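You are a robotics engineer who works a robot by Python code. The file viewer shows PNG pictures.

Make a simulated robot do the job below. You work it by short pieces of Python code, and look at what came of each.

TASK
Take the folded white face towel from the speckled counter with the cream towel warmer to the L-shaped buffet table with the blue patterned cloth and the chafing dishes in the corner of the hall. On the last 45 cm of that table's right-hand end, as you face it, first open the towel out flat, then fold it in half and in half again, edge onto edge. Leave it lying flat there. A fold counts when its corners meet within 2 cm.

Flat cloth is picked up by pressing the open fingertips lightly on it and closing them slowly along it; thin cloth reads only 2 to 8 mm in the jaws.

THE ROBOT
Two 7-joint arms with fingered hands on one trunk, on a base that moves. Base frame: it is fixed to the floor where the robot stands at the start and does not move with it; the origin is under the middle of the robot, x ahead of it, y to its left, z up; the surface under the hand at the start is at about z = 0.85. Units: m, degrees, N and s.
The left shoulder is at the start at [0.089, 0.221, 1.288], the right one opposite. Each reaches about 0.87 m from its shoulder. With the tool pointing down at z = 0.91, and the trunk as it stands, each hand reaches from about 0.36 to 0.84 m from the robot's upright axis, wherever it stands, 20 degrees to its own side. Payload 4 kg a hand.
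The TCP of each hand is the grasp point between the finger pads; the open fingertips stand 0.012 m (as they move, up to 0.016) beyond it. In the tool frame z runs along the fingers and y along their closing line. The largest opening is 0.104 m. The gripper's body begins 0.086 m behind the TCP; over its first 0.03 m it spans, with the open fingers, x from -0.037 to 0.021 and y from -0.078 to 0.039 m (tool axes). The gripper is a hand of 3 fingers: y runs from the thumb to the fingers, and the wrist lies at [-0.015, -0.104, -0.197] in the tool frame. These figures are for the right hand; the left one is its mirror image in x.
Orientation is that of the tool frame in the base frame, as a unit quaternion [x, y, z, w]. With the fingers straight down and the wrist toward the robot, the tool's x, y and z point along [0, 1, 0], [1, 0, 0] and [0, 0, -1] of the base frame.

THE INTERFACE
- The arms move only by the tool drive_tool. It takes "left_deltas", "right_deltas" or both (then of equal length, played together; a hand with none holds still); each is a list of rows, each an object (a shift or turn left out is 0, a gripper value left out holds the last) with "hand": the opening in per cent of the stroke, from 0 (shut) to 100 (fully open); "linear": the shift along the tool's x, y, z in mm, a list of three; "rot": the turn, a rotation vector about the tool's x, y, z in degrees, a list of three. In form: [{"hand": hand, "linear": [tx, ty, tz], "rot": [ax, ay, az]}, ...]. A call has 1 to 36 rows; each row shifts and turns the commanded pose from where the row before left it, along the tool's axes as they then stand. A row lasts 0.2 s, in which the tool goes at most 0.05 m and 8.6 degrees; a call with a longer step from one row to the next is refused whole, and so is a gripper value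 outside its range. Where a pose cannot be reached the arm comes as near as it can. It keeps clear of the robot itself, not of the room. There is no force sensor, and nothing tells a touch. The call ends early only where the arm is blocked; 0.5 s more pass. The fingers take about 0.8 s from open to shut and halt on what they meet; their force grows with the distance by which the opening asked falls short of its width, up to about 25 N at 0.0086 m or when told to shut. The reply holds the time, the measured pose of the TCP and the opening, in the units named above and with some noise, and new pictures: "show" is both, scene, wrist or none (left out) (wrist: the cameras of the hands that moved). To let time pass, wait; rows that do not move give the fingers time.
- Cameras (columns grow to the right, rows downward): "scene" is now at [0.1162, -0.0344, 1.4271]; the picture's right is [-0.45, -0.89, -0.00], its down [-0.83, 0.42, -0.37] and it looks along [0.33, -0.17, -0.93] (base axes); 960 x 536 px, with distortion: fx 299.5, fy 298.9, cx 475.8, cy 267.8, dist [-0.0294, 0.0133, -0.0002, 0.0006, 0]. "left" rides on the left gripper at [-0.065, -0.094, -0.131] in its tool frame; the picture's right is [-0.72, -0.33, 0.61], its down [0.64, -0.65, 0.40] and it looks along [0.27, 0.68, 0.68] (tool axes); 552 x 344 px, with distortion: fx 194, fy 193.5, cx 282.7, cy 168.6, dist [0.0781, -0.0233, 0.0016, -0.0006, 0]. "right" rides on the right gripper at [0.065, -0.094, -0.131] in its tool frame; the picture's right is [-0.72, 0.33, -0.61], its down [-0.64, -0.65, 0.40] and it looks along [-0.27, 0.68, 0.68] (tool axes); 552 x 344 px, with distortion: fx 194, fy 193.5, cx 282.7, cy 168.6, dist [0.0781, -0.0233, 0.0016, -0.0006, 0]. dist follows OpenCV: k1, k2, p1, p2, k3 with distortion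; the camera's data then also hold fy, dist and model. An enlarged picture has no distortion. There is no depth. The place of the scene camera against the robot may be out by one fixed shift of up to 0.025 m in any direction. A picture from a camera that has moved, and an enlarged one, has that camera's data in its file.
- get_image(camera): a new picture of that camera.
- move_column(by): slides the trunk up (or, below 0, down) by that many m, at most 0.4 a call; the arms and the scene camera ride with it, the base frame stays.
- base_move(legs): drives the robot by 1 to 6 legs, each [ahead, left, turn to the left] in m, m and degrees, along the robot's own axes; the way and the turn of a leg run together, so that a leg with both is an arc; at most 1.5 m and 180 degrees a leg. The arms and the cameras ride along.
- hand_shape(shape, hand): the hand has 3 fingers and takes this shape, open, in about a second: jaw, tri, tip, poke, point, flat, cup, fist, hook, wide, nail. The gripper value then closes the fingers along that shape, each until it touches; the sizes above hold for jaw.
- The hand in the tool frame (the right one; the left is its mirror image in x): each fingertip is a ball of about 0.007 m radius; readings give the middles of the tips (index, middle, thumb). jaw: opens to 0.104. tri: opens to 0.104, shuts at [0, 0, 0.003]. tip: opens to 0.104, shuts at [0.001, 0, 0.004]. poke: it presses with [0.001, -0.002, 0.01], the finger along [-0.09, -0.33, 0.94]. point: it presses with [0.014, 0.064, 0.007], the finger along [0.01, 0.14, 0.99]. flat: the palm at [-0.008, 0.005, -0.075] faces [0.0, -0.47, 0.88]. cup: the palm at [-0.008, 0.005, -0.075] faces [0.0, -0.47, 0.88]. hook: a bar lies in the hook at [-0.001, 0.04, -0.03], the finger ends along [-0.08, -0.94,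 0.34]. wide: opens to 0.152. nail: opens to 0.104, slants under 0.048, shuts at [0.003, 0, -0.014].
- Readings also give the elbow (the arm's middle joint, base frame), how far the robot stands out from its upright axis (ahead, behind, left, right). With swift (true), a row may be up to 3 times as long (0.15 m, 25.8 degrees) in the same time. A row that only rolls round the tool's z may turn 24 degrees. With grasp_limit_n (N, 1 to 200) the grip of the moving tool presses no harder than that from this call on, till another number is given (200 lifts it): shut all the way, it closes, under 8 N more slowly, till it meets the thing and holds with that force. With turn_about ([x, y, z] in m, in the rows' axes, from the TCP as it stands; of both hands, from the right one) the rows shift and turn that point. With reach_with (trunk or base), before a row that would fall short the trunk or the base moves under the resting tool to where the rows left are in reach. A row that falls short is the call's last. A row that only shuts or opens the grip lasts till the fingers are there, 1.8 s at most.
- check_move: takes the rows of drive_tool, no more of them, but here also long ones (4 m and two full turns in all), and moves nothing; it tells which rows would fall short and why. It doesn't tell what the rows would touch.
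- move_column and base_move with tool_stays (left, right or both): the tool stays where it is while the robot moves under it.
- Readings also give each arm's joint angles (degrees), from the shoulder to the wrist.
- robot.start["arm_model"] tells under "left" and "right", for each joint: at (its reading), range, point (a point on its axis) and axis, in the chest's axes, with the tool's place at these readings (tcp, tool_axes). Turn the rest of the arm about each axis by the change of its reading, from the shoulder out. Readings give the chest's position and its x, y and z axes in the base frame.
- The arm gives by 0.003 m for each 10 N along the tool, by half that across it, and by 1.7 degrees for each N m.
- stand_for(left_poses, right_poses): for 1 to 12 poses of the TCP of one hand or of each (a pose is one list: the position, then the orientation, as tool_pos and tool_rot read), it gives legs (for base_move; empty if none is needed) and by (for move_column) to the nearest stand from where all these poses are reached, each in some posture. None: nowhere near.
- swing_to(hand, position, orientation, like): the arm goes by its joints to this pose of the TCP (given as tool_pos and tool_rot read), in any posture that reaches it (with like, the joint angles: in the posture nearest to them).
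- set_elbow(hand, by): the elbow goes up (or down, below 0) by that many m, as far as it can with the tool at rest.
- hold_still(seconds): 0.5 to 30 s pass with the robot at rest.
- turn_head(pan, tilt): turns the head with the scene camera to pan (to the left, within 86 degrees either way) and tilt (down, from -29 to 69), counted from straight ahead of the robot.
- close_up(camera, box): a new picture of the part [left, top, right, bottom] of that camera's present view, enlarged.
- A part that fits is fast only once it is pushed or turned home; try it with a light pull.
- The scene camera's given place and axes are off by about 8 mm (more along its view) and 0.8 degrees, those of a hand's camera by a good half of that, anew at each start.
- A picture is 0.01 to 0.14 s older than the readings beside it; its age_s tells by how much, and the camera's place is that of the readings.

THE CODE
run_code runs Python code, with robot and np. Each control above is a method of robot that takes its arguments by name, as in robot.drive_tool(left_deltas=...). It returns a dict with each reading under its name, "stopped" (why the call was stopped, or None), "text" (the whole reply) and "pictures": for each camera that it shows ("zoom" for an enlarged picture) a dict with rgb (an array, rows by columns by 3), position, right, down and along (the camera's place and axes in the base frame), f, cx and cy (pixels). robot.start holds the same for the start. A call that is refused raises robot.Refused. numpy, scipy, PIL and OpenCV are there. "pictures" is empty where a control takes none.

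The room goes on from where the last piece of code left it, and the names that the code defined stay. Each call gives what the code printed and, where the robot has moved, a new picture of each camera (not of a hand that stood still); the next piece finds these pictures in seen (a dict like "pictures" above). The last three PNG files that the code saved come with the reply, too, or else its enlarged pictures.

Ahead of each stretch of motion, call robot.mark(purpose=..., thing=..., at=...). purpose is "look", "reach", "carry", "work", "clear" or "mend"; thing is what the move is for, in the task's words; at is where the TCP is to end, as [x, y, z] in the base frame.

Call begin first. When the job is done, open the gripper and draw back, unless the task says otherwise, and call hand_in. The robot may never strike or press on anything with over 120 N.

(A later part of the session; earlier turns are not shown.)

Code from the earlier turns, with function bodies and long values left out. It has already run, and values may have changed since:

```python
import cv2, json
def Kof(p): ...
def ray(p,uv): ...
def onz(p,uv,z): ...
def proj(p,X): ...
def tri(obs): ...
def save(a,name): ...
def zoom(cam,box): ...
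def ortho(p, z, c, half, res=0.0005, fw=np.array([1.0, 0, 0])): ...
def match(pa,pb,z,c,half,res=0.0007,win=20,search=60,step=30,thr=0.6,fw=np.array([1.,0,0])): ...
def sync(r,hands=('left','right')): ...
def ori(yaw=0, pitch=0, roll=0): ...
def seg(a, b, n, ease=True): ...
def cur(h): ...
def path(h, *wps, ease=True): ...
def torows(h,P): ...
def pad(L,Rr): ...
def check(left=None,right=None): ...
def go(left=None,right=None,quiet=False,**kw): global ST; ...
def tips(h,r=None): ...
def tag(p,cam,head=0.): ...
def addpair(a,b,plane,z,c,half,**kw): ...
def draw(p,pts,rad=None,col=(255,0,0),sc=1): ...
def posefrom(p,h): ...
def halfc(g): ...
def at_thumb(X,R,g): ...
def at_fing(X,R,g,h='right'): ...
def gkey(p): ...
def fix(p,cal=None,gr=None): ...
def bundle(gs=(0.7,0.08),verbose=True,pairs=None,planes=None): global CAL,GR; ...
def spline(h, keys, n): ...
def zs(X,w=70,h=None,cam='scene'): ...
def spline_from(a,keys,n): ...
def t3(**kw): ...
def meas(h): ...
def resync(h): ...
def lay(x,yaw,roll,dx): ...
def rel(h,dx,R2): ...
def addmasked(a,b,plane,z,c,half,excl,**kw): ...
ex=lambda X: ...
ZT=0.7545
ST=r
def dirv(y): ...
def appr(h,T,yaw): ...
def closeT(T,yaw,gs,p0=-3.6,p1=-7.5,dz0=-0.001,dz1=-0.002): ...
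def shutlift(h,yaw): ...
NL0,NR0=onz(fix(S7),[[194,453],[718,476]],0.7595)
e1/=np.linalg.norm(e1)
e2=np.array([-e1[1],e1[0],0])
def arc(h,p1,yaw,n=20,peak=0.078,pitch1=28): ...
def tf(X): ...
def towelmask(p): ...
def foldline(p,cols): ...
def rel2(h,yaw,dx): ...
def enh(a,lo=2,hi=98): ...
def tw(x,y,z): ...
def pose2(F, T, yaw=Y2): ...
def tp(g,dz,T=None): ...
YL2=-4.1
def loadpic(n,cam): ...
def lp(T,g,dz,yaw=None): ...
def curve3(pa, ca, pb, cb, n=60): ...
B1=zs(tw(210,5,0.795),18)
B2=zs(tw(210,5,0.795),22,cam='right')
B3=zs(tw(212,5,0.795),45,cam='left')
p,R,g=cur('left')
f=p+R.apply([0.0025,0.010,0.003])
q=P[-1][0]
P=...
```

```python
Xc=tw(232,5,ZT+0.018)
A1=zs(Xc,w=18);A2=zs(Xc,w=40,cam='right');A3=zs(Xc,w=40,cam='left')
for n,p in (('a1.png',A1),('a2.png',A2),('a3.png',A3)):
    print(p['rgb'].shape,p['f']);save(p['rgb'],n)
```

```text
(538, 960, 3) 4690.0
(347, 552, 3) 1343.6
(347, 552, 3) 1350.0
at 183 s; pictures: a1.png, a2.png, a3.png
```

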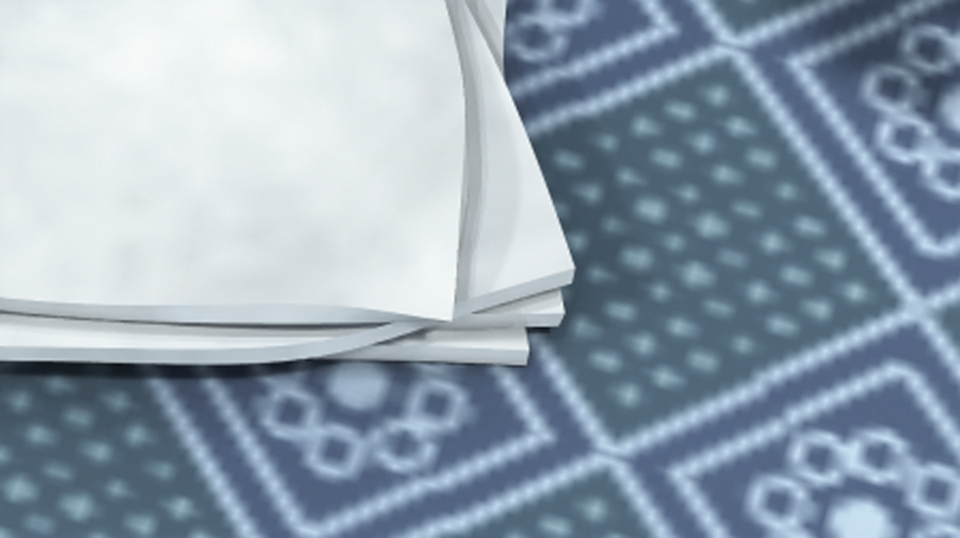

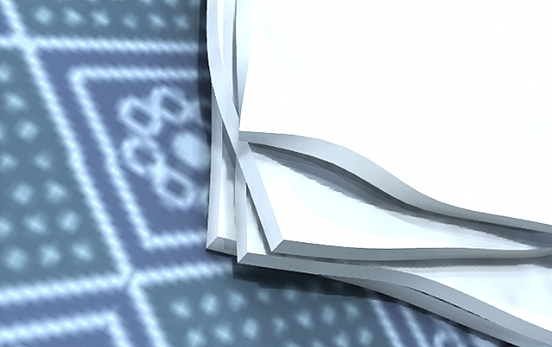

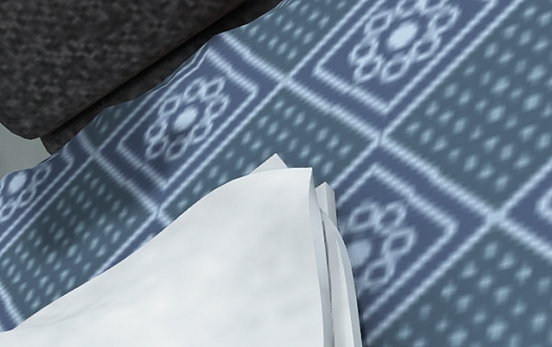

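```python
C={}
C['L4']=t3(A1=[453,320],A2=[239,133],A3=[311,168])
C['L3']=t3(A1=[574,268],A2=[283,240],A3=[276,153])
C['L2']=t3(A1=[563,313],A2=[245,253])
C['L1']=t3(A1=[528,349],A2=[216,236],A3=[327,182])
for k,v in C.items(): print(k,tf(v[0]),v[1])
ks=list(C)
for i in range(4):
    for j in range(i+1,4):
        d=(C[ks[i]][0]-C[ks[j]][0])*1e3;print(ks[i],ks[j],np.linalg.norm(d[:2]).round(1),np.linalg.norm(d).round(1))
Xm=tw(180,60,ZT+0.015)
B1=zs(Xm,w=55);B2=zs(Xm,w=120,cam='right');B3=zs(Xm,w=120,cam='left')
save(B1['rgb'],'b1.png');save(cv2.resize(B2['rgb'],None,fx=1.7,fy=1.7,interpolation=cv2.INTER_CUBIC),'b2.png');save(cv2.resize(B3['rgb'],None,fx=1.7,fy=1.7,interpolation=cv2.INTER_CUBIC),'b3.png')
```

```text
L4 [[227.2  -4.   19.9]] [0.4 0.2 0.3]
L3 [[245.1   8.   15.9]] [0.4 0.1 0.4]
L2 [[244.5   4.8   8.6]] [0.3 0.3]
L1 [[239.5   0.6   4.4]] [0.7 0.2 0.6]
L4 L3 21.5 21.9
L4 L2 19.3 22.4
L4 L1 13.1 20.3
L3 L2 3.3 8.1
L3 L1 9.3 14.9
L2 L1 6.5 7.8
at 183 s; pictures: b1.png, b2.png, b3.png
```

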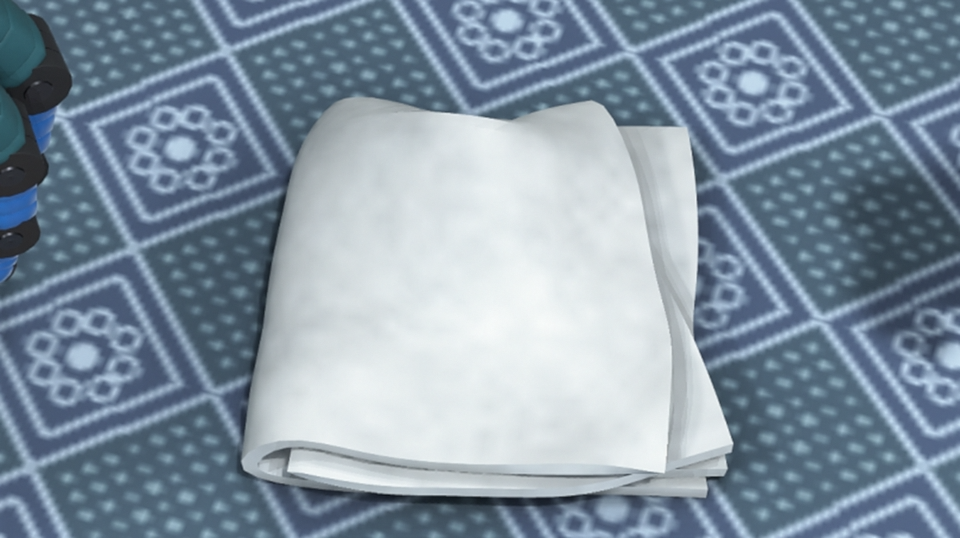

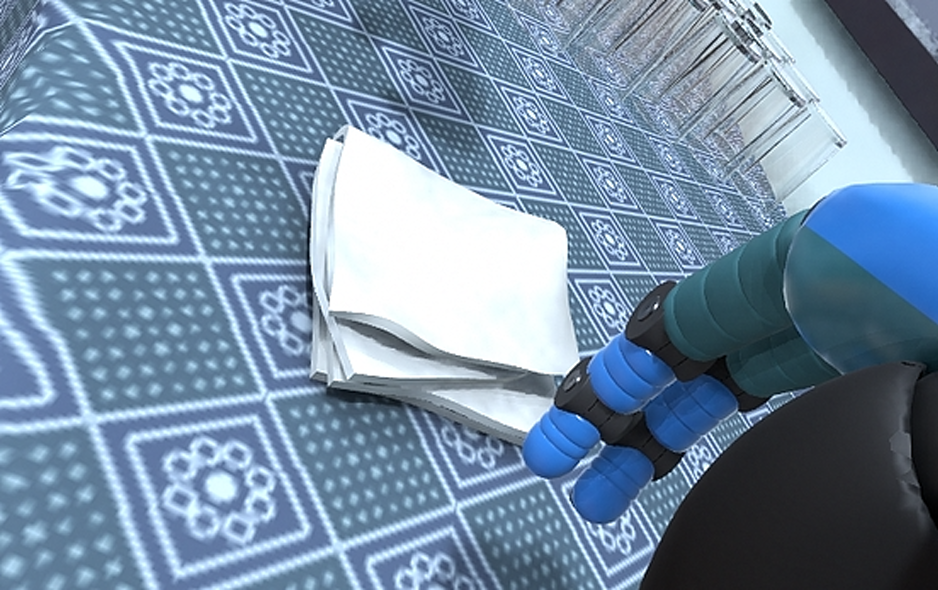

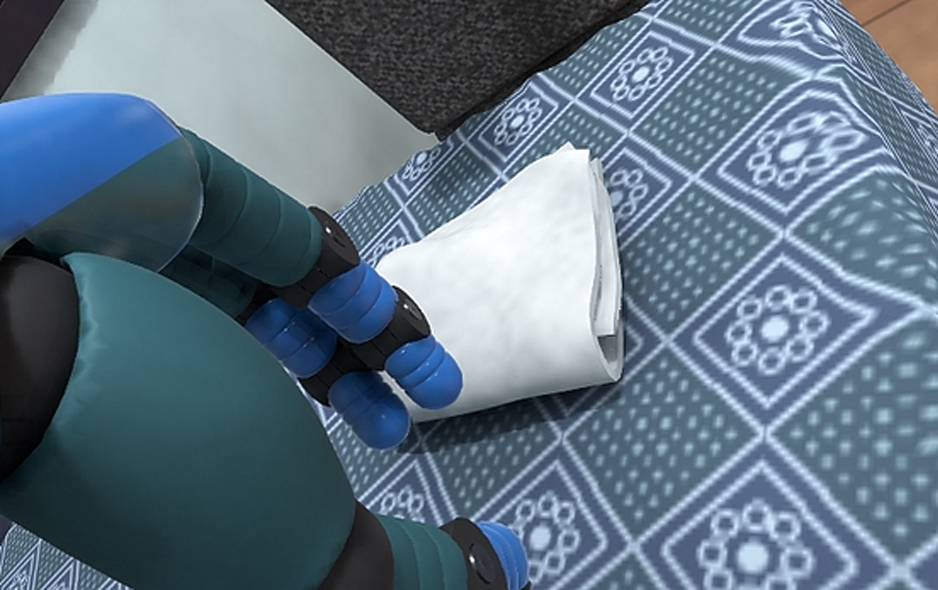

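```python
Xc=tw(220,105,ZT+0.018)
D1=zs(Xc,w=24);D2=zs(Xc,w=46,cam='right');D3=zs(Xc,w=46,cam='left')
save(D1['rgb'],'d1.png');save(cv2.resize(D2['rgb'],None,fx=1.7,fy=1.7,interpolation=cv2.INTER_CUBIC),'d2.png');save(cv2.resize(D3['rgb'],None,fx=1.7,fy=1.7,interpolation=cv2.INTER_CUBIC),'d3.png')
for nm,uv in (('top far',[597,102]),('bot far',[689,127]),('spine far',[345,98]),('dip',[515,121])):
    print(nm,[tf(onz(fix(B1),uv,ZT+z*1e-3))[0].tolist() for z in (10,20,30,40)])
```

```text
top far [[209.5, 124.1, 10.0], [208.9, 116.1, 20.0], [208.3, 108.1, 30.0], [207.7, 100.1, 40.0]]
bot far [[235.6, 116.3, 10.0], [234.6, 108.5, 20.0], [233.5, 100.6, 30.0], [232.5, 92.7, 40.0]]
spine far [[137.6, 122.0, 10.0], [138.3, 114.0, 20.0], [138.9, 106.1, 30.0], [139.5, 98.1, 40.0]]
dip [[186.4, 116.1, 10.0], [186.2, 108.2, 20.0], [185.9, 100.3, 30.0], [185.7, 92.5, 40.0]]
at 183 s; pictures: d1.png, d2.png, d3.png
```

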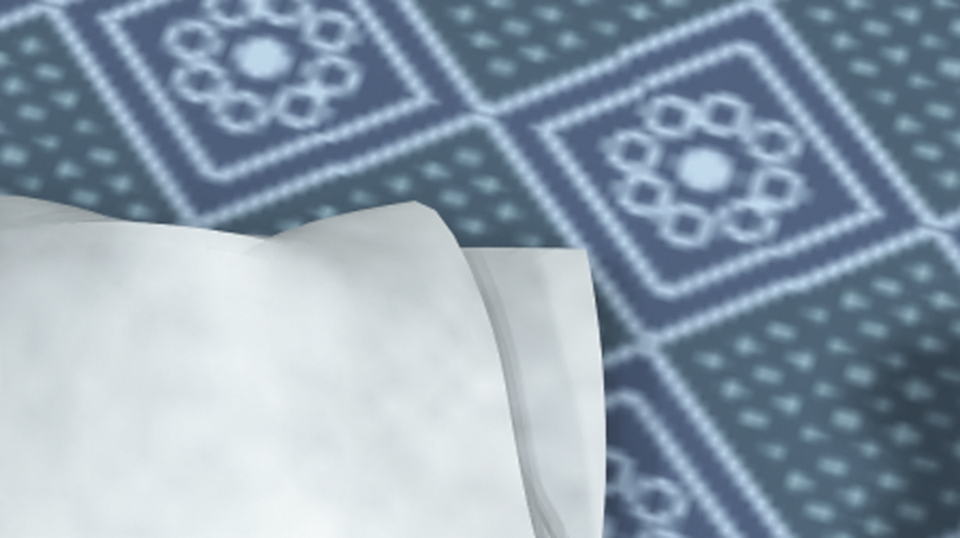

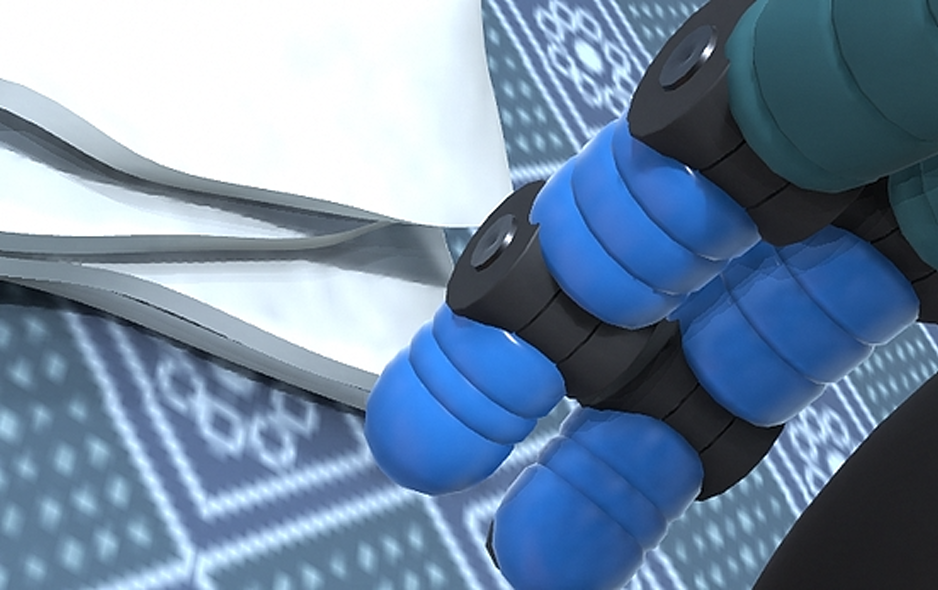

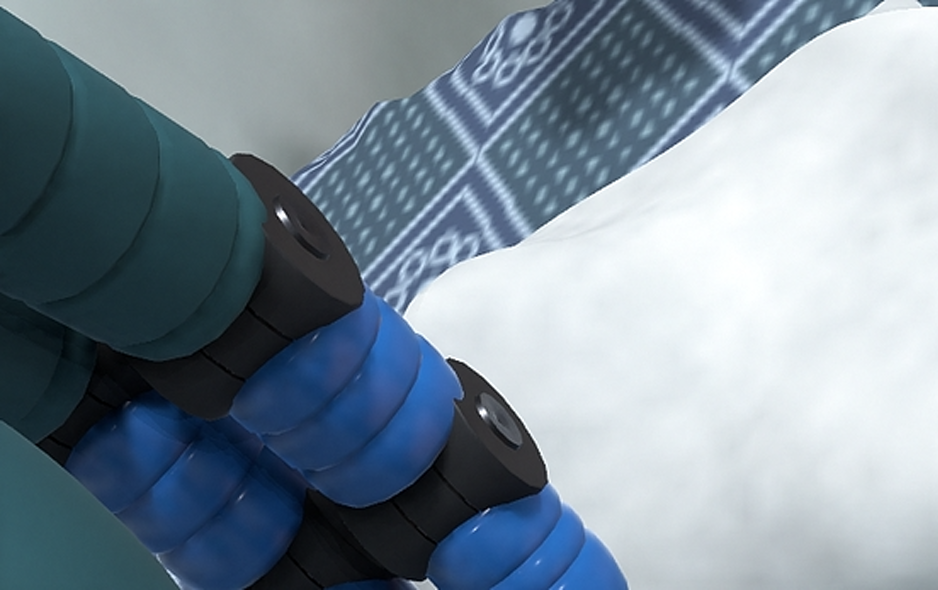

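```python
E1=zs(tw(225,55,ZT+0.015),w=42)
E2=zs(tw(228,50,ZT+0.015),w=62,cam='right')
E3=zs(tw(150,0,ZT+0.010),w=40,cam='left')
save(enh(E1['rgb']),'e1.png');save(cv2.resize(E2['rgb'],None,fx=2,fy=2,interpolation=cv2.INTER_CUBIC),'e2.png');save(cv2.resize(E3['rgb'],None,fx=2,fy=2,interpolation=cv2.INTER_CUBIC),'e3.png')
for p in (E1,E2,E3): print(tf(fix(p)['position']))
```

```text
[[ 174.4 -345.5  597. ]]
[[407.2 -94.7 189.3]]
[[ -32.4 -110.4  217.4]]
at 183 s; pictures: e1.png, e2.png, e3.png
```

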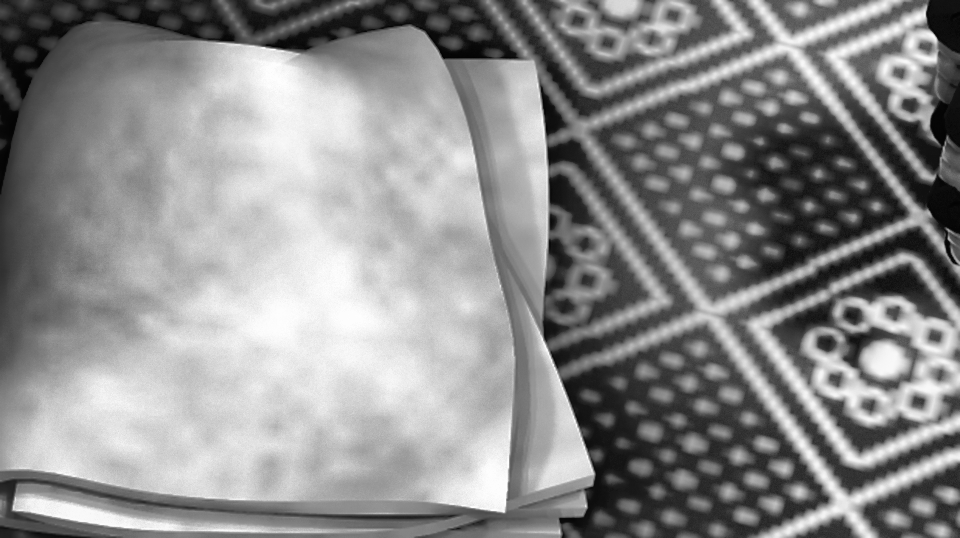

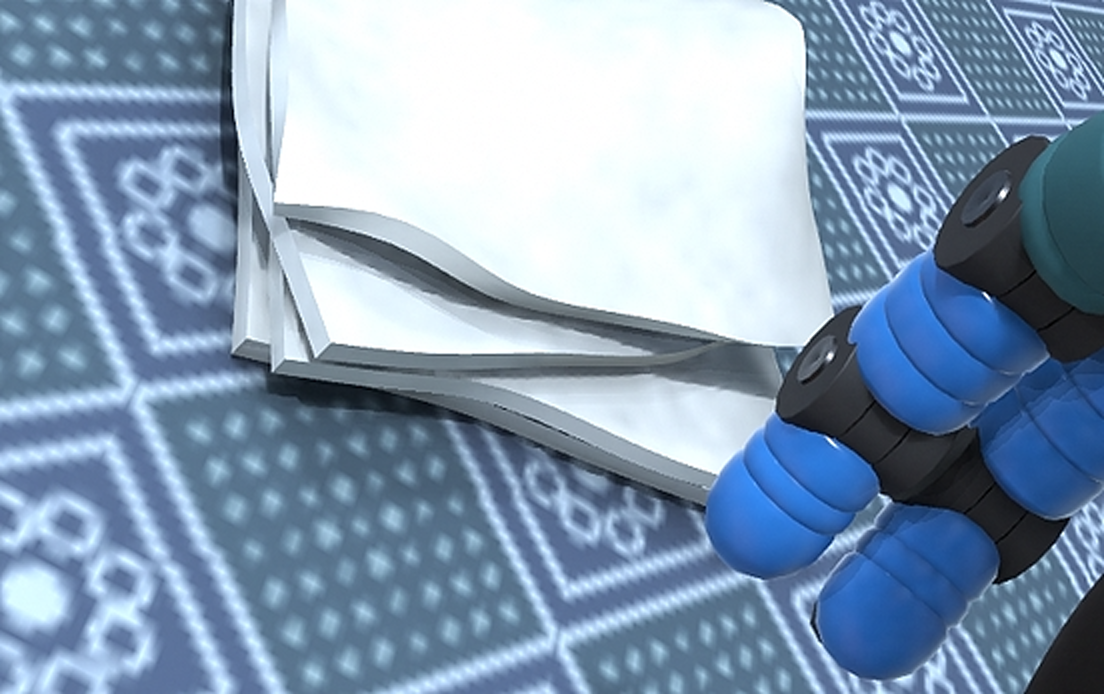

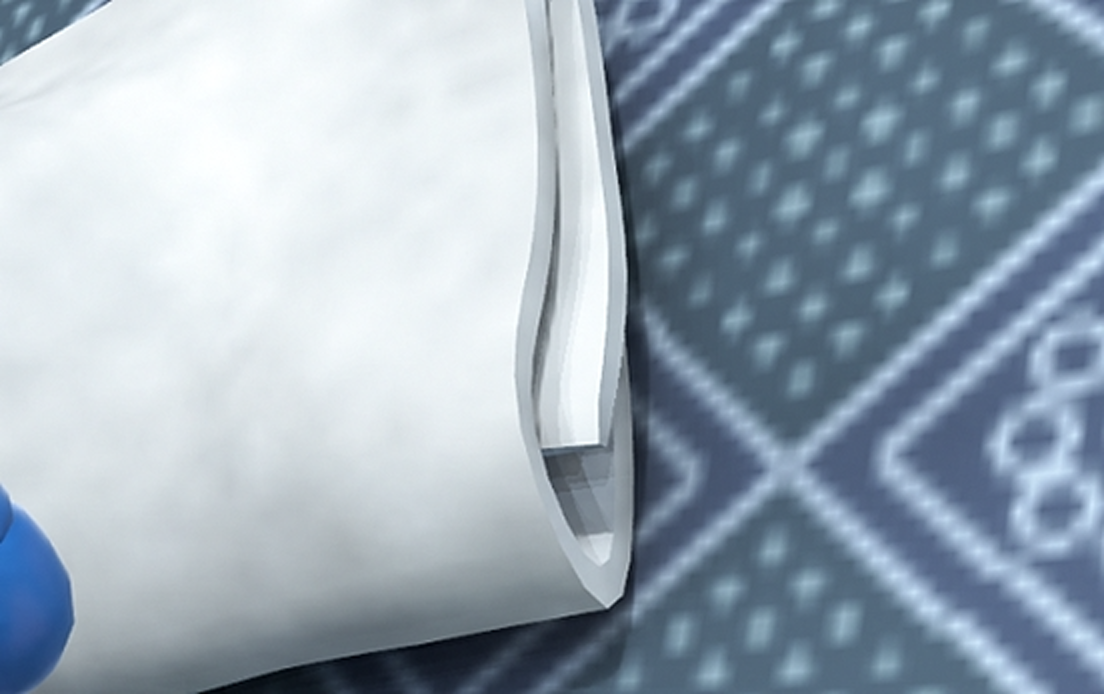

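```python
def dens(pl,n=400):
    pl=np.array(pl,float);s=np.r_[0,np.cumsum(np.linalg.norm(np.diff(pl,axis=0),axis=1))]
    from scipy.interpolate import PchipInterpolator
    return PchipInterpolator(s,pl)(np.linspace(0,s[-1],n))
def curve3(pa,la,pb,lb):
    qa,qb=fix(pa),fix(pb);lb=dens(lb);vb=ray(qb,lb);vb/=np.linalg.norm(vb,axis=1)[:,None]
    out=[]
    for uv in la:
        va=ray(qa,uv)[0];va/=np.linalg.norm(va);nrm=np.cross(va,qb['position']-qa['position']);nrm/=np.linalg.norm(nrm)
        i=np.argmin(abs(vb@nrm));X,res=tri([(qa,uv),(qb,lb[i])]);out.append(np.r_[tf(X)[0],res[0]*1e3])
    return np.array(out).round(1)
s=0.5
L4r=curve3(E1,[[506,511],[510,460],[514,400],[514,350],[505,300],[494,250],[484,200],[474,150],[460,100],[443,60],[428,35],[413,27]],E2,np.array([[275,203],[330,208],[380,215],[430,233],[480,268],[520,290],[580,307],[650,320],[720,338],[770,346],[810,346],[835,335]])*s)
print('L4 right edge\n',L4r)
L3r=curve3(E1,[[594,475],[578,425],[560,375],[540,325],[520,290],[503,258]],E2,np.array([[331,344],[400,349],[480,354],[560,354],[630,354],[680,352],[725,340]])*s)
print('L3 right\n',L3r)
L2r=curve3(E1,[[544,320],[546,270],[549,220],[548,170],[543,120],[535,62]],E2,np.array([[287,360],[360,367],[430,374],[490,386],[550,405],[610,437],[670,463],[715,480],[800,505]])*s)
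print('L2 right\n',L2r)
for nm,o in (('inner fold top',dict(B1=[289,461],E3=[599*s,444*s])),('outer tip',dict(B1=[243,466],E3=[609*s,608*s]))):
    X,r=t3(**o);print(nm,tf(X),r)
L4n=curve3(B1,[[250,455],[265,444],[285,441],[320,444],[380,452],[440,460],[520,464],[600,465],[640,468]],B3,np.array([[616,383],[603,360],[594,330],[590,300],[593,270],[594,240],[592,200],[590,150]])/1.7)
print('L4 near\n',L4n)
```

```text
L4 right edge
 [[227.4  -4.   21.1   0. ]
 [227.8   4.9  25.7   0. ]
 [228.4  17.   28.6   0. ]
 [228.7  30.4  25.9   0. ]
 [227.1  43.2  24.7   0. ]
 [224.8  54.9  25.3   0. ]
 [222.8  66.7  26.2   0.1]
 [220.7  79.1  26.6   0. ]
 [217.7  91.3  27.3   0.1]
 [214.1 101.   28.3   0. ]
 [210.7 105.9  30.1   0.1]
 [207.6 109.4  27.7   0.5]]
L3 right
 [[245.3   8.   16.2   0. ]
 [242.2  19.   17.2   0. ]
 [238.7  30.3  17.8   0. ]
 [234.7  41.6  18.8   0. ]
 [230.7  50.2  18.3   0. ]
 [227.3  58.1  18.2   0. ]]
L2 right
 [[236.3  47.7  11.4   0. ]
 [236.9  60.6  10.8   0. ]
 [237.7  73.7  10.4   0. ]
 [237.7  86.8  10.2   0. ]
 [236.8 100.   10.1   0. ]
 [234.6 113.5   9.7   2. ]]
inner fold top [[130.7  -5.3  17.3]] [1.6 1.6]
outer tip [[118.   -0.6   7.3]] [0.8 0.8]
L4 near
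 [[120.6  -2.4  17.7   0. ]
 [130.4 -42.   89.7   0. ]
 [130.8  -9.4  36.8   0.2]
 [139.   -4.3  27.7   0.1]
 [154.1  -0.5  18.9   0. ]
 [169.3  23.3 -23.9   0. ]
 [192.   34.8 -43.7   0. ]
 [215.6  43.1 -56.9   0.4]
 [228.3  51.  -71.    0.4]]
at 183 s; pictures: none, as the robot has not moved
```

```python
import linecache
ks=[k for k in linecache.cache if not k.startswith('/usr') and not k.endswith('.py')]
print(len(ks),ks[-14:])
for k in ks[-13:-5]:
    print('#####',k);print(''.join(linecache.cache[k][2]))
```

```text
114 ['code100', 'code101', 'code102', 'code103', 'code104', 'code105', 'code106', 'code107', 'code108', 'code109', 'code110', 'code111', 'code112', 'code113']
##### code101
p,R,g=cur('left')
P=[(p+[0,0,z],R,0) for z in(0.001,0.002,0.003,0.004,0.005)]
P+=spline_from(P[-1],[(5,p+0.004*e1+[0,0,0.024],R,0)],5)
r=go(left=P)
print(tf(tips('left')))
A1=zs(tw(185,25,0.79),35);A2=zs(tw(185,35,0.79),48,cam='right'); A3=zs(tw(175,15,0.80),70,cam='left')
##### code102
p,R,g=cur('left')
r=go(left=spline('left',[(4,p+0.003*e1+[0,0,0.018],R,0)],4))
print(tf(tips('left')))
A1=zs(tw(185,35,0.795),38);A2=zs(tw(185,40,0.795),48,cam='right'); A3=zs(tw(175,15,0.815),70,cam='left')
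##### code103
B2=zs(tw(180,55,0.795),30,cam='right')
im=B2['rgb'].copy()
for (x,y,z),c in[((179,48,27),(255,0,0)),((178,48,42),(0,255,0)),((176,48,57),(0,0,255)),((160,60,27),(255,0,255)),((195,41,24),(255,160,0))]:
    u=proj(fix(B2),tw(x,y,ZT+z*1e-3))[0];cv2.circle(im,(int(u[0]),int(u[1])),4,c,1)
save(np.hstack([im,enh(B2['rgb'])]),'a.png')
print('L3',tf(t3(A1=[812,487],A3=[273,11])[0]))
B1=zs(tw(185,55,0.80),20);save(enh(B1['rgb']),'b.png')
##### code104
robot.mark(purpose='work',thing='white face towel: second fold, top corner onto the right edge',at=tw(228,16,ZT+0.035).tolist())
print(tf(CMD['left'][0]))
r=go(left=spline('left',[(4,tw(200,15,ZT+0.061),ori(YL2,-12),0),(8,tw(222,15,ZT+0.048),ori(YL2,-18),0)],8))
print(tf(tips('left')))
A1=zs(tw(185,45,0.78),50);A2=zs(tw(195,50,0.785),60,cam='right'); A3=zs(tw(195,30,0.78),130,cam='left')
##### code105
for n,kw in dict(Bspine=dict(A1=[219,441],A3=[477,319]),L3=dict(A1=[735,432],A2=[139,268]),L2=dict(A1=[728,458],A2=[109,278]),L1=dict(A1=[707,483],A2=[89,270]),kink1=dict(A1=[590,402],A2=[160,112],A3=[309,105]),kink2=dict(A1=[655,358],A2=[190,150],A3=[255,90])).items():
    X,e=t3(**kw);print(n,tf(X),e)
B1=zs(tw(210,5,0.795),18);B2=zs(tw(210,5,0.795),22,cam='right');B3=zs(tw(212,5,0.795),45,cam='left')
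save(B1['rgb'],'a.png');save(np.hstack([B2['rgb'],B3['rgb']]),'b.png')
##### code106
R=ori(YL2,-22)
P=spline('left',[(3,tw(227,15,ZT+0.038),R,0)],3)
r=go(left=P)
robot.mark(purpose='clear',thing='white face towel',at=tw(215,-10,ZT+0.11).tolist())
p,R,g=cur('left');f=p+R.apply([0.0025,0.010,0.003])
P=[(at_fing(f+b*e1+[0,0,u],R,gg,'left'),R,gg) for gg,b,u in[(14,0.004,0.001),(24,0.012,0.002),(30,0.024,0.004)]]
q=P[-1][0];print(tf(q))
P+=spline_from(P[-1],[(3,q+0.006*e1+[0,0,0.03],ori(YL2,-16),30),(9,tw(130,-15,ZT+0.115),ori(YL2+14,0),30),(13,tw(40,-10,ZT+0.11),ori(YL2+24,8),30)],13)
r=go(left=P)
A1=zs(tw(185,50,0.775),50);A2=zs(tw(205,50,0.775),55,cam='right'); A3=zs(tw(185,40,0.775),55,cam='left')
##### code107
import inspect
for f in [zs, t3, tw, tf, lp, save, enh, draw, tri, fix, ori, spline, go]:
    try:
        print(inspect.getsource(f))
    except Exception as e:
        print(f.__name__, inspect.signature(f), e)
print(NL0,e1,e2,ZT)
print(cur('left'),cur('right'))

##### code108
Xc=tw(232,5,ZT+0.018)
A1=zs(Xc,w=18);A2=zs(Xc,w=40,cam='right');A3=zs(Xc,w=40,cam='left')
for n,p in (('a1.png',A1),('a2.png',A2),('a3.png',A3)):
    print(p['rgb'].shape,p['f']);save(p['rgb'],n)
at 183 s; pictures: none, as the robot has not moved
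```

```python
for nm,o in (('far spine peak',dict(B1=[347,99],B2=[563/1.7,230/1.7])),):
    X,r=t3(**o);print(nm,tf(X),r)
def one(h,X,R,g=30):
    a=cur(h);row={'linear':(a[1].inv().apply(X-a[0])*1e3).tolist(),'rot':(a[1].inv()*R).as_rotvec(degrees=True).tolist()}
    r=robot.check_move(**{h+'_deltas':[row]});return r['text']
for X,yw,pt in [((212,98,26),10,-45),((236,98,26),0,-45),((212,98,26),10,-35),((222,12,28),-4,-45),((236,16,28),-4,-45),((205,108,26),86,-40),((208,104,26),45,-40)]:
    print(X,yw,pt,one('left',tw(X[0],X[1],ZT+X[2]*1e-3),ori(yw,pt)))
print(one('right',tw(365,135,ZT+0.08),ori(176,20)))
print(ST['left_joints'] if 'left_joints' in ST else ST.keys())
```

```text
far spine peak [[140.4  97.4  42.4]] [1.2 1.2]
(212, 98, 26) 10 -45 left hand would fall short: row 1 (row 1: the arm is stretched; short by 0.017 m and 4.0 degrees; the last pose is in reach with the trunk moved by -0.15 m; with reach_with the robot looks for a place from which the rows are in reach)
left fingertips at the last pose, as now bent (base frame): [[-0.531, 6.333, 0.762], [-0.534, 6.35, 0.761], [-0.564, 6.334, 0.795]]
(236, 98, 26) 0 -45 left hand would fall short: row 1 (row 1: the arm is stretched; short by 0.023 m and 5.0 degrees; no clear posture reaches the last pose from here; it does with the base 0.071 m ahead and -0.071 to the left; it does with the tool turned by [15.0, -21.0, -15.0] degrees about the base axes; with reach_with the robot looks for a place from which the rows are in reach)
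left fingertips at the last pose, as now bent (base frame): [[-0.508, 6.33, 0.762], [-0.508, 6.347, 0.761], [-0.54, 6.335, 0.795]]
(212, 98, 26) 10 -35 every row is in reach
left fingertips at the last pose, as now bent (base frame): [[-0.528, 6.334, 0.764], [-0.53, 6.351, 0.764], [-0.566, 6.333, 0.791]]
(222, 12, 28) -4 -45 every row is in reach
left fingertips at the last pose, as now bent (base frame): [[-0.529, 6.244, 0.764], [-0.527, 6.261, 0.763], [-0.56, 6.252, 0.797]]
(236, 16, 28) -4 -45 every row is in reach
left fingertips at the last pose, as now bent (base frame): [[-0.514, 6.247, 0.764], [-0.512, 6.264, 0.763], [-0.546, 6.255, 0.797]]
(205, 108, 26) 86 -40 left hand would fall short: row 1 (row 1: the arm is stretched; short by 0.008 m and 3.0 degrees; the last pose is in reach with the trunk moved by -0.05 m; with reach_with the robot looks for a place from which the rows are in reach)
left fingertips at the last pose, as now bent (base frame): [[-0.544, 6.361, 0.763], [-0.561, 6.363, 0.762], [-0.553, 6.327, 0.793]]
(208, 104, 26) 45 -40 left hand would fall short: row 1 (row 1: the arm is stretched; short by 0.015 m and 4.0 degrees; the last pose is in reach with the trunk moved by -0.1 m; with reach_with the robot looks for a place from which the rows are in reach)
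left fingertips at the last pose, as now bent (base frame): [[-0.534, 6.349, 0.763], [-0.546, 6.362, 0.762], [-0.563, 6.329, 0.793]]
every row is in reach
right fingertips at the last pose, as now bent (base frame): [[-0.414, 6.359, 0.838], [-0.412, 6.376, 0.838], [-0.369, 6.362, 0.824]]
dict_keys(['stopped', 'text', 'time_s', 'left_tool_pos', 'left_tool_rot', 'left_gripper_width', 'left_shape', 'left_fingertips', 'left_joint angles', 'left_elbow', 'right_tool_pos', 'right_tool_rot', 'right_gripper_width', 'right_shape', 'right_fingertips', 'right_joint angles', 'right_elbow', "left joints allow a turn about the tool's z of", 'trunk travel left (down, up)', 'robot x, y, heading', 'stands out', 'chest position', 'chest axes', 'head pan, tilt', 'pictures'])
at 183 s; pictures: scene
```

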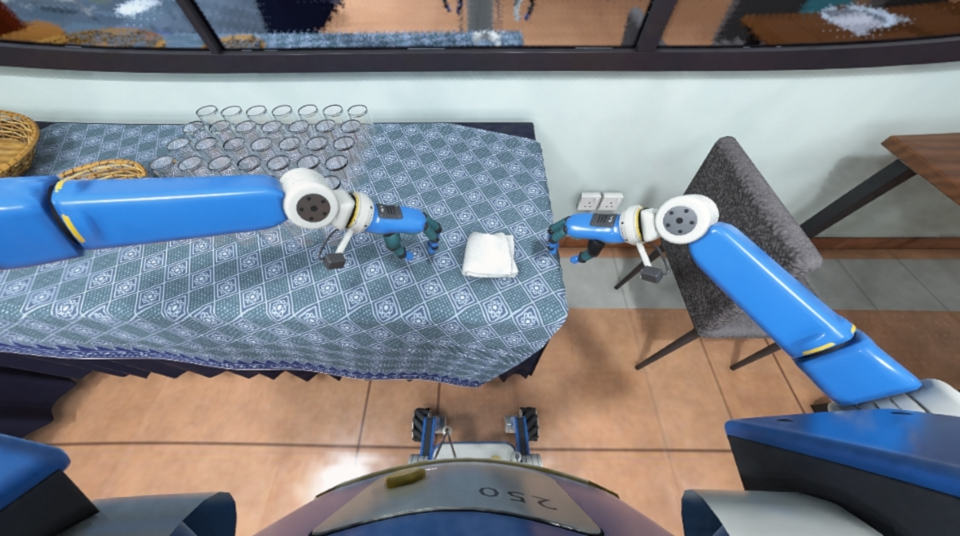

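```python
for X,yw,pt in [((238,100,26),0,-35),((238,100,26),0,-30),((238,100,32),5,-28)]:
    print(X,yw,pt,one('left',tw(X[0],X[1],ZT+X[2]*1e-3),ori(yw,pt))[:160])
resync('left');resync('right')
robot.mark(purpose='reach',thing='white face towel: far corner of the top half',at=tw(212,98,ZT+0.028).tolist())
PR=spline('right',[(8,tw(372,128,ZT+0.078),ori(174,18),30)],8)
PLf=spline('left',[(10,tw(170,85,ZT+0.092),ori(12,-22),26)],10)
r=check(left=PLf,right=PR)
r=go(left=PLf,right=PR)
A1=zs(tw(190,90,ZT+0.02),36);A2=zs(tw(205,80,ZT+0.02),46,cam='right');A3=zs(tw(185,80,ZT+0.02),85,cam='left')
save(A1['rgb'],'a1.png');save(cv2.resize(A2['rgb'],None,fx=2,fy=2,interpolation=cv2.INTER_CUBIC),'a2.png');save(cv2.resize(A3['rgb'],None,fx=2,fy=2,interpolation=cv2.INTER_CUBIC),'a3.png')
```

```text
(238, 100, 26) 0 -35 left hand would fall short: row 1 (row 1: the arm is stretched; short by 0.009 m and 1.0 degrees; the last pose is in reach with the trunk moved by -0.05 m; wit
(238, 100, 26) 0 -30 every row is in reach
left fingertips at the last pose, as now bent (base frame): [[-0.502, 6.331, 0.766], [-0.501, 6.348, 0.765], [-0.541, 6.337, 0.79]]
(238, 100, 32) 5 -28 every row is in reach
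left fingertips at the last pose, as now bent (base frame): [[-0.501, 6.333, 0.772], [-0.501, 6.35, 0.772], [-0.541, 6.335, 0.795]]
left offset [-0.  -1.2 -1. ]
right offset [-1.3 -0.1 -0.6]
every row is in reach
left fingertips at the last pose, as now bent (base frame): [[-0.568, 6.326, 0.835], [-0.571, 6.343, 0.835], [-0.611, 6.323, 0.853]]
right fingertips at the last pose, as now bent (base frame): [[-0.407, 6.352, 0.836], [-0.404, 6.369, 0.836], [-0.361, 6.353, 0.823]]
left pos [-0.5871, 6.329, 0.8462] err mm [ 0.5  1.4 -0.3] deg [ 0.1 -0.2  0.1] w 0.0268 tips [[-0.0063, 0.0204, 0.0035], [0.0105, 0.0192, 0.0037], [-0.0001, -0.0209, 0.0029]]
right pos [-0.3832, 6.3554, 0.8313] err mm [-0.2 -0.5 -1.2] deg [-0.1 -0.2  0. ] w 0.0324 tips [[0.0057, 0.0228, 0.0047], [-0.0107, 0.0215, 0.0041], [0.0, -0.0242, 0.0017]]
at 186 s; pictures: scene, right, left, a1.png, a2.png, a3.png
```

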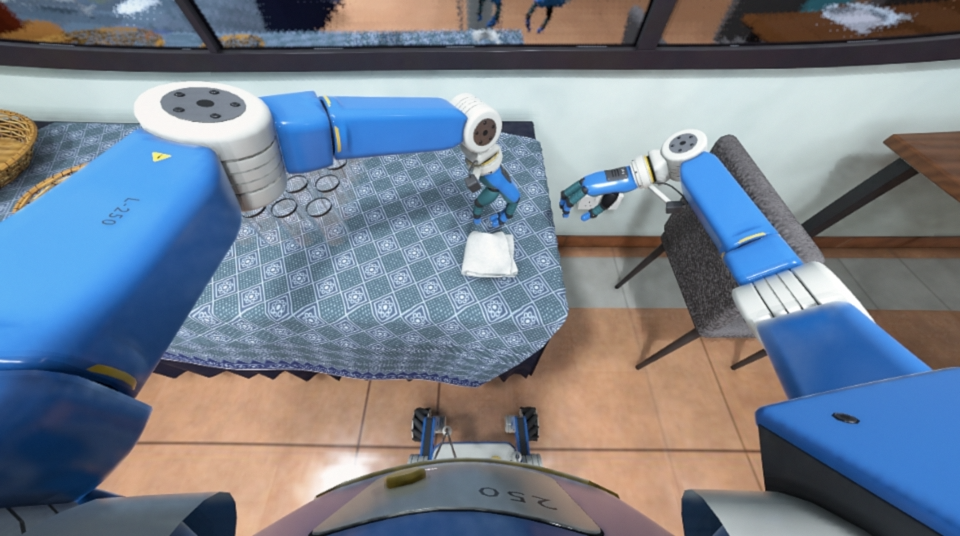

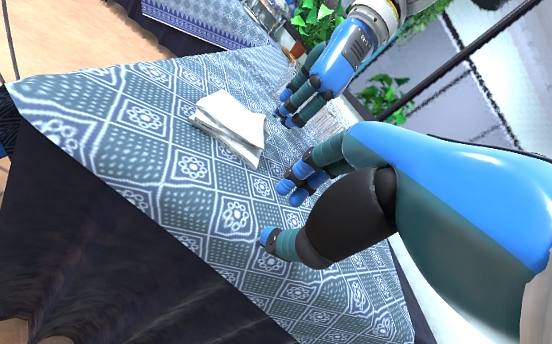

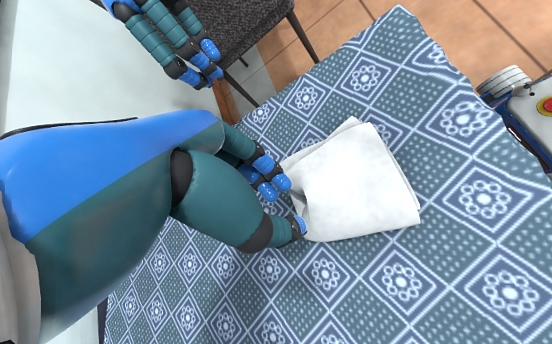

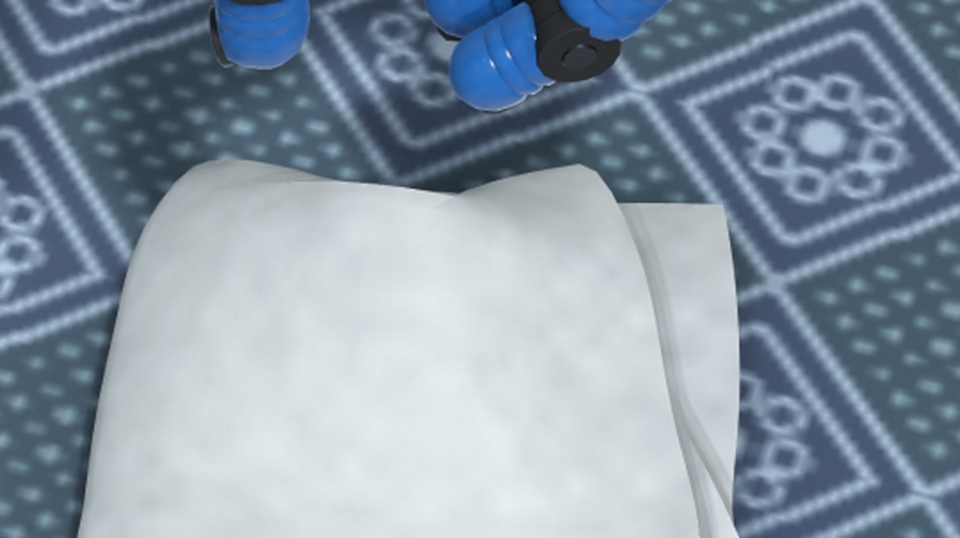

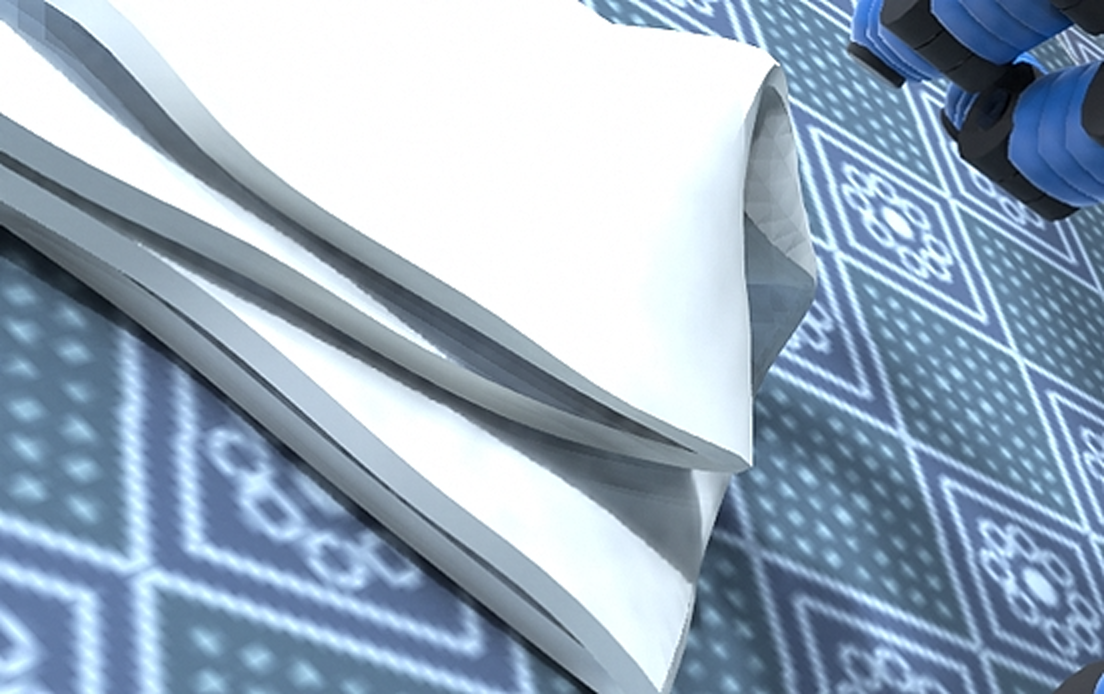

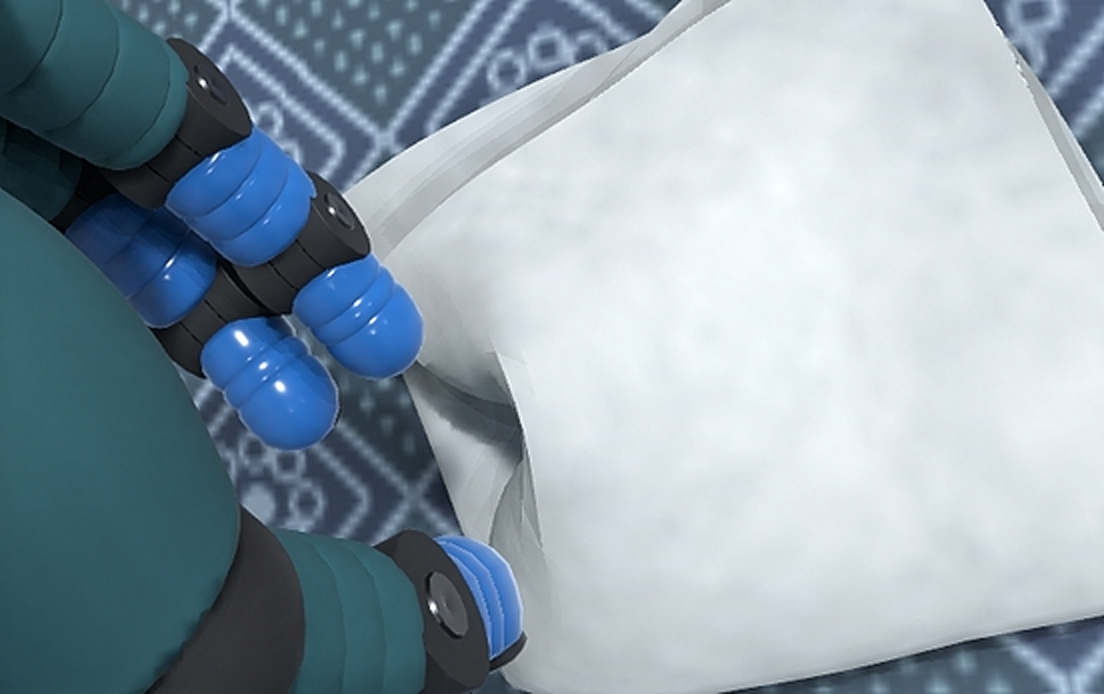

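```python
def curve3(pa,la,pb,lb):
    qa,qb=fix(pa),fix(pb);lb=dens(lb);vb=ray(qb,lb);vb/=np.linalg.norm(vb,axis=1)[:,None]
    out=[]
    for uv in la:
        va=ray(qa,uv)[0];va/=np.linalg.norm(va);nrm=np.cross(va,qb['position']-qa['position']);nrm/=np.linalg.norm(nrm)
        i=np.argmin(abs(vb@nrm));X,res=tri([(qa,uv),(qb,lb[i])]);out.append(np.r_[tf(X)[0],res[0]*1e3])
    return np.array(out).round(1)
X,r=t3(A1=[581,165],A2=[751/2,466/2]);print('top crease corner',tf(X),r)
print('L4 right',curve3(A1,[[597,175],[615,205],[632,240],[645,285],[657,330],[668,380],[680,430]],A2,np.array([[751,466],[715,442],[660,422],[600,388],[540,347],[480,303],[400,254],[330,210],[260,162]])/2))
print('L3 right',curve3(A1,[[684,425],[700,460],[720,500]],A2,np.array([[690,455],[620,440],[560,420],[500,392],[430,352],[350,303],[250,248],[150,192]])/2))
print('spine peak',tf(t3(A1=[215,162],A2=[775/2,62/2])[0]),t3(A1=[215,162],A2=[775/2,62/2])[1])
print('notch',tf(t3(A1=[455,193],A3=[497/2,352/2])[0]),t3(A1=[455,193],A3=[497/2,352/2])[1])
print('L4 overhang',curve3(A1,[[440,192],[400,187],[360,183],[320,180]],A3,np.array([[497,352],[515,400],[524,450],[535,510],[545,580]])/2))
for z in (10,15,20,25): print(z,tf(onz(fix(A2),np.array([[690,468],[620,455],[560,437],[500,408]])/2,ZT+z*1e-3)).tolist())
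print(tf(tips('left')))
im=cv2.resize(A2['rgb'],None,fx=2,fy=2,interpolation=cv2.INTER_CUBIC)
B2=zs(tw(205,105,ZT+0.022),24,cam='right');save(cv2.resize(enh(B2['rgb']),None,fx=2,fy=2,interpolation=cv2.INTER_CUBIC),'b2.png')
```

```text
top crease corner [[207.2 109.4  28.3]] [0.3 0.3]
L4 right [[210.1 106.7  29.4   0. ]
 [213.4  99.9  29.3   0. ]
 [216.6  92.9  28.3   0. ]
 [219.   83.2  27.8   0. ]
 [221.1  73.3  27.9   0. ]
 [223.1  62.6  27.6   0. ]
 [225.2  52.6  26.8   0. ]]
L3 right [[226.6  59.1  19.    0. ]
 [229.4  51.6  19.1   0. ]
 [232.9  43.3  19.    0. ]]
spine peak [[142.4  82.6  53. ]] [3.9 3.9]
notch [[183.4  78.8  57.5]] [0.5 0.5]
L4 overhang [[181.2  78.   59.    0. ]
 [174.3  77.6  60.5   0. ]
 [167.3  79.6  58.6   0. ]
 [160.4  81.6  56.5   0. ]]
10 [[184.7, 107.1, 10.0], [195.7, 97.0, 10.0], [203.0, 88.3, 10.0], [207.6, 79.3, 10.0]]
15 [[194.3, 105.6, 15.0], [204.9, 95.7, 15.0], [212.0, 87.4, 15.0], [216.5, 78.6, 15.0]]
20 [[203.9, 104.0, 20.0], [214.2, 94.5, 20.0], [221.1, 86.4, 20.0], [225.4, 77.9, 20.0]]
25 [[213.5, 102.4, 25.0], [223.5, 93.2, 25.0], [230.1, 85.4, 25.0], [234.3, 77.2, 25.0]]
[[189.1  85.4  80.9]
 [183.2 101.1  81.1]
 [150.7  80.6  96.8]]
at 186 s; pictures: b2.png
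```

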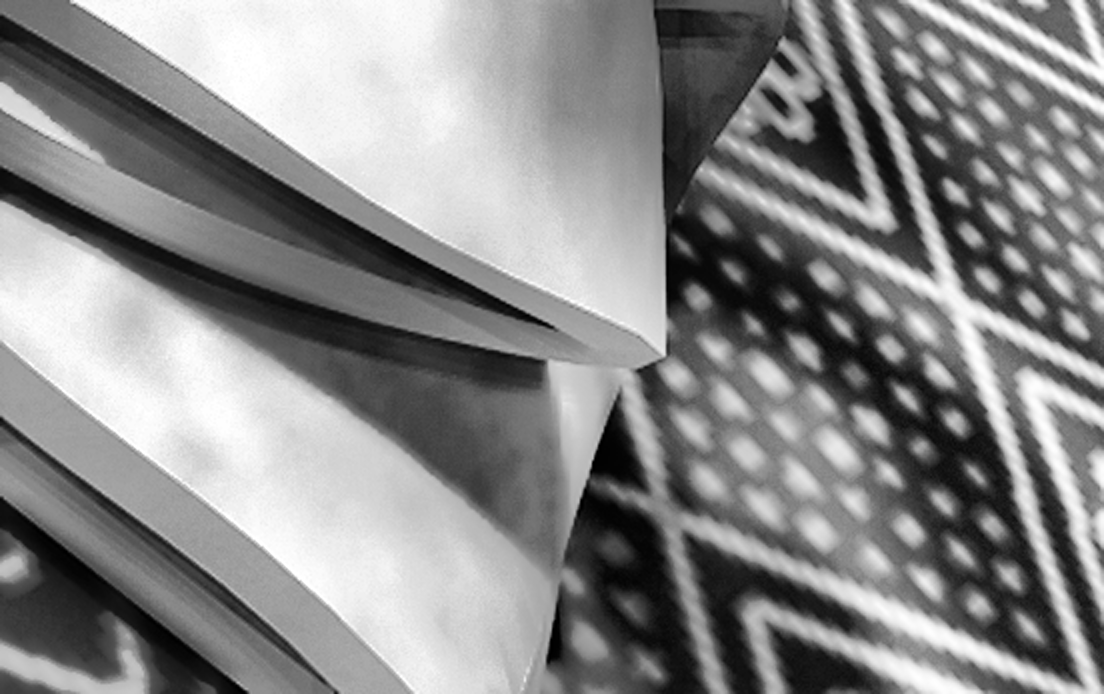

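```python
for p in (A1,A2,A3): print(tf(fix(p)['position']))
pts=[(181,78,59),(174,77.6,60),(160,81.6,56.5),(140,97,42),(207.2,109.4,28.3),(175,100,30),(130,110,5),(150,110,10)]
cols=[(255,0,0),(255,128,0),(255,0,255),(0,200,0),(0,0,255),(0,200,200),(0,0,0),(120,60,0)]
out=[]
for p,sc in ((A1,1),(A2,2),(A3,2)):
    im=cv2.resize(p['rgb'],None,fx=sc,fy=sc,interpolation=cv2.INTER_CUBIC)
    for X,c in zip(pts,cols):
        u=proj(fix(p),tw(X[0],X[1],ZT+X[2]*1e-3))[0]*sc;cv2.circle(im,(int(u[0]),int(u[1])),6,c,2)
    out.append(im)
save(out[0],'a1.png');save(out[1],'a2.png');save(out[2],'a3.png')
```

```text
[[ 175.6 -344.2  594. ]]
[[493.8  56.8 170.7]]
[[149.9  17.  242. ]]
at 186 s; pictures: a1.png, a2.png, a3.png
```

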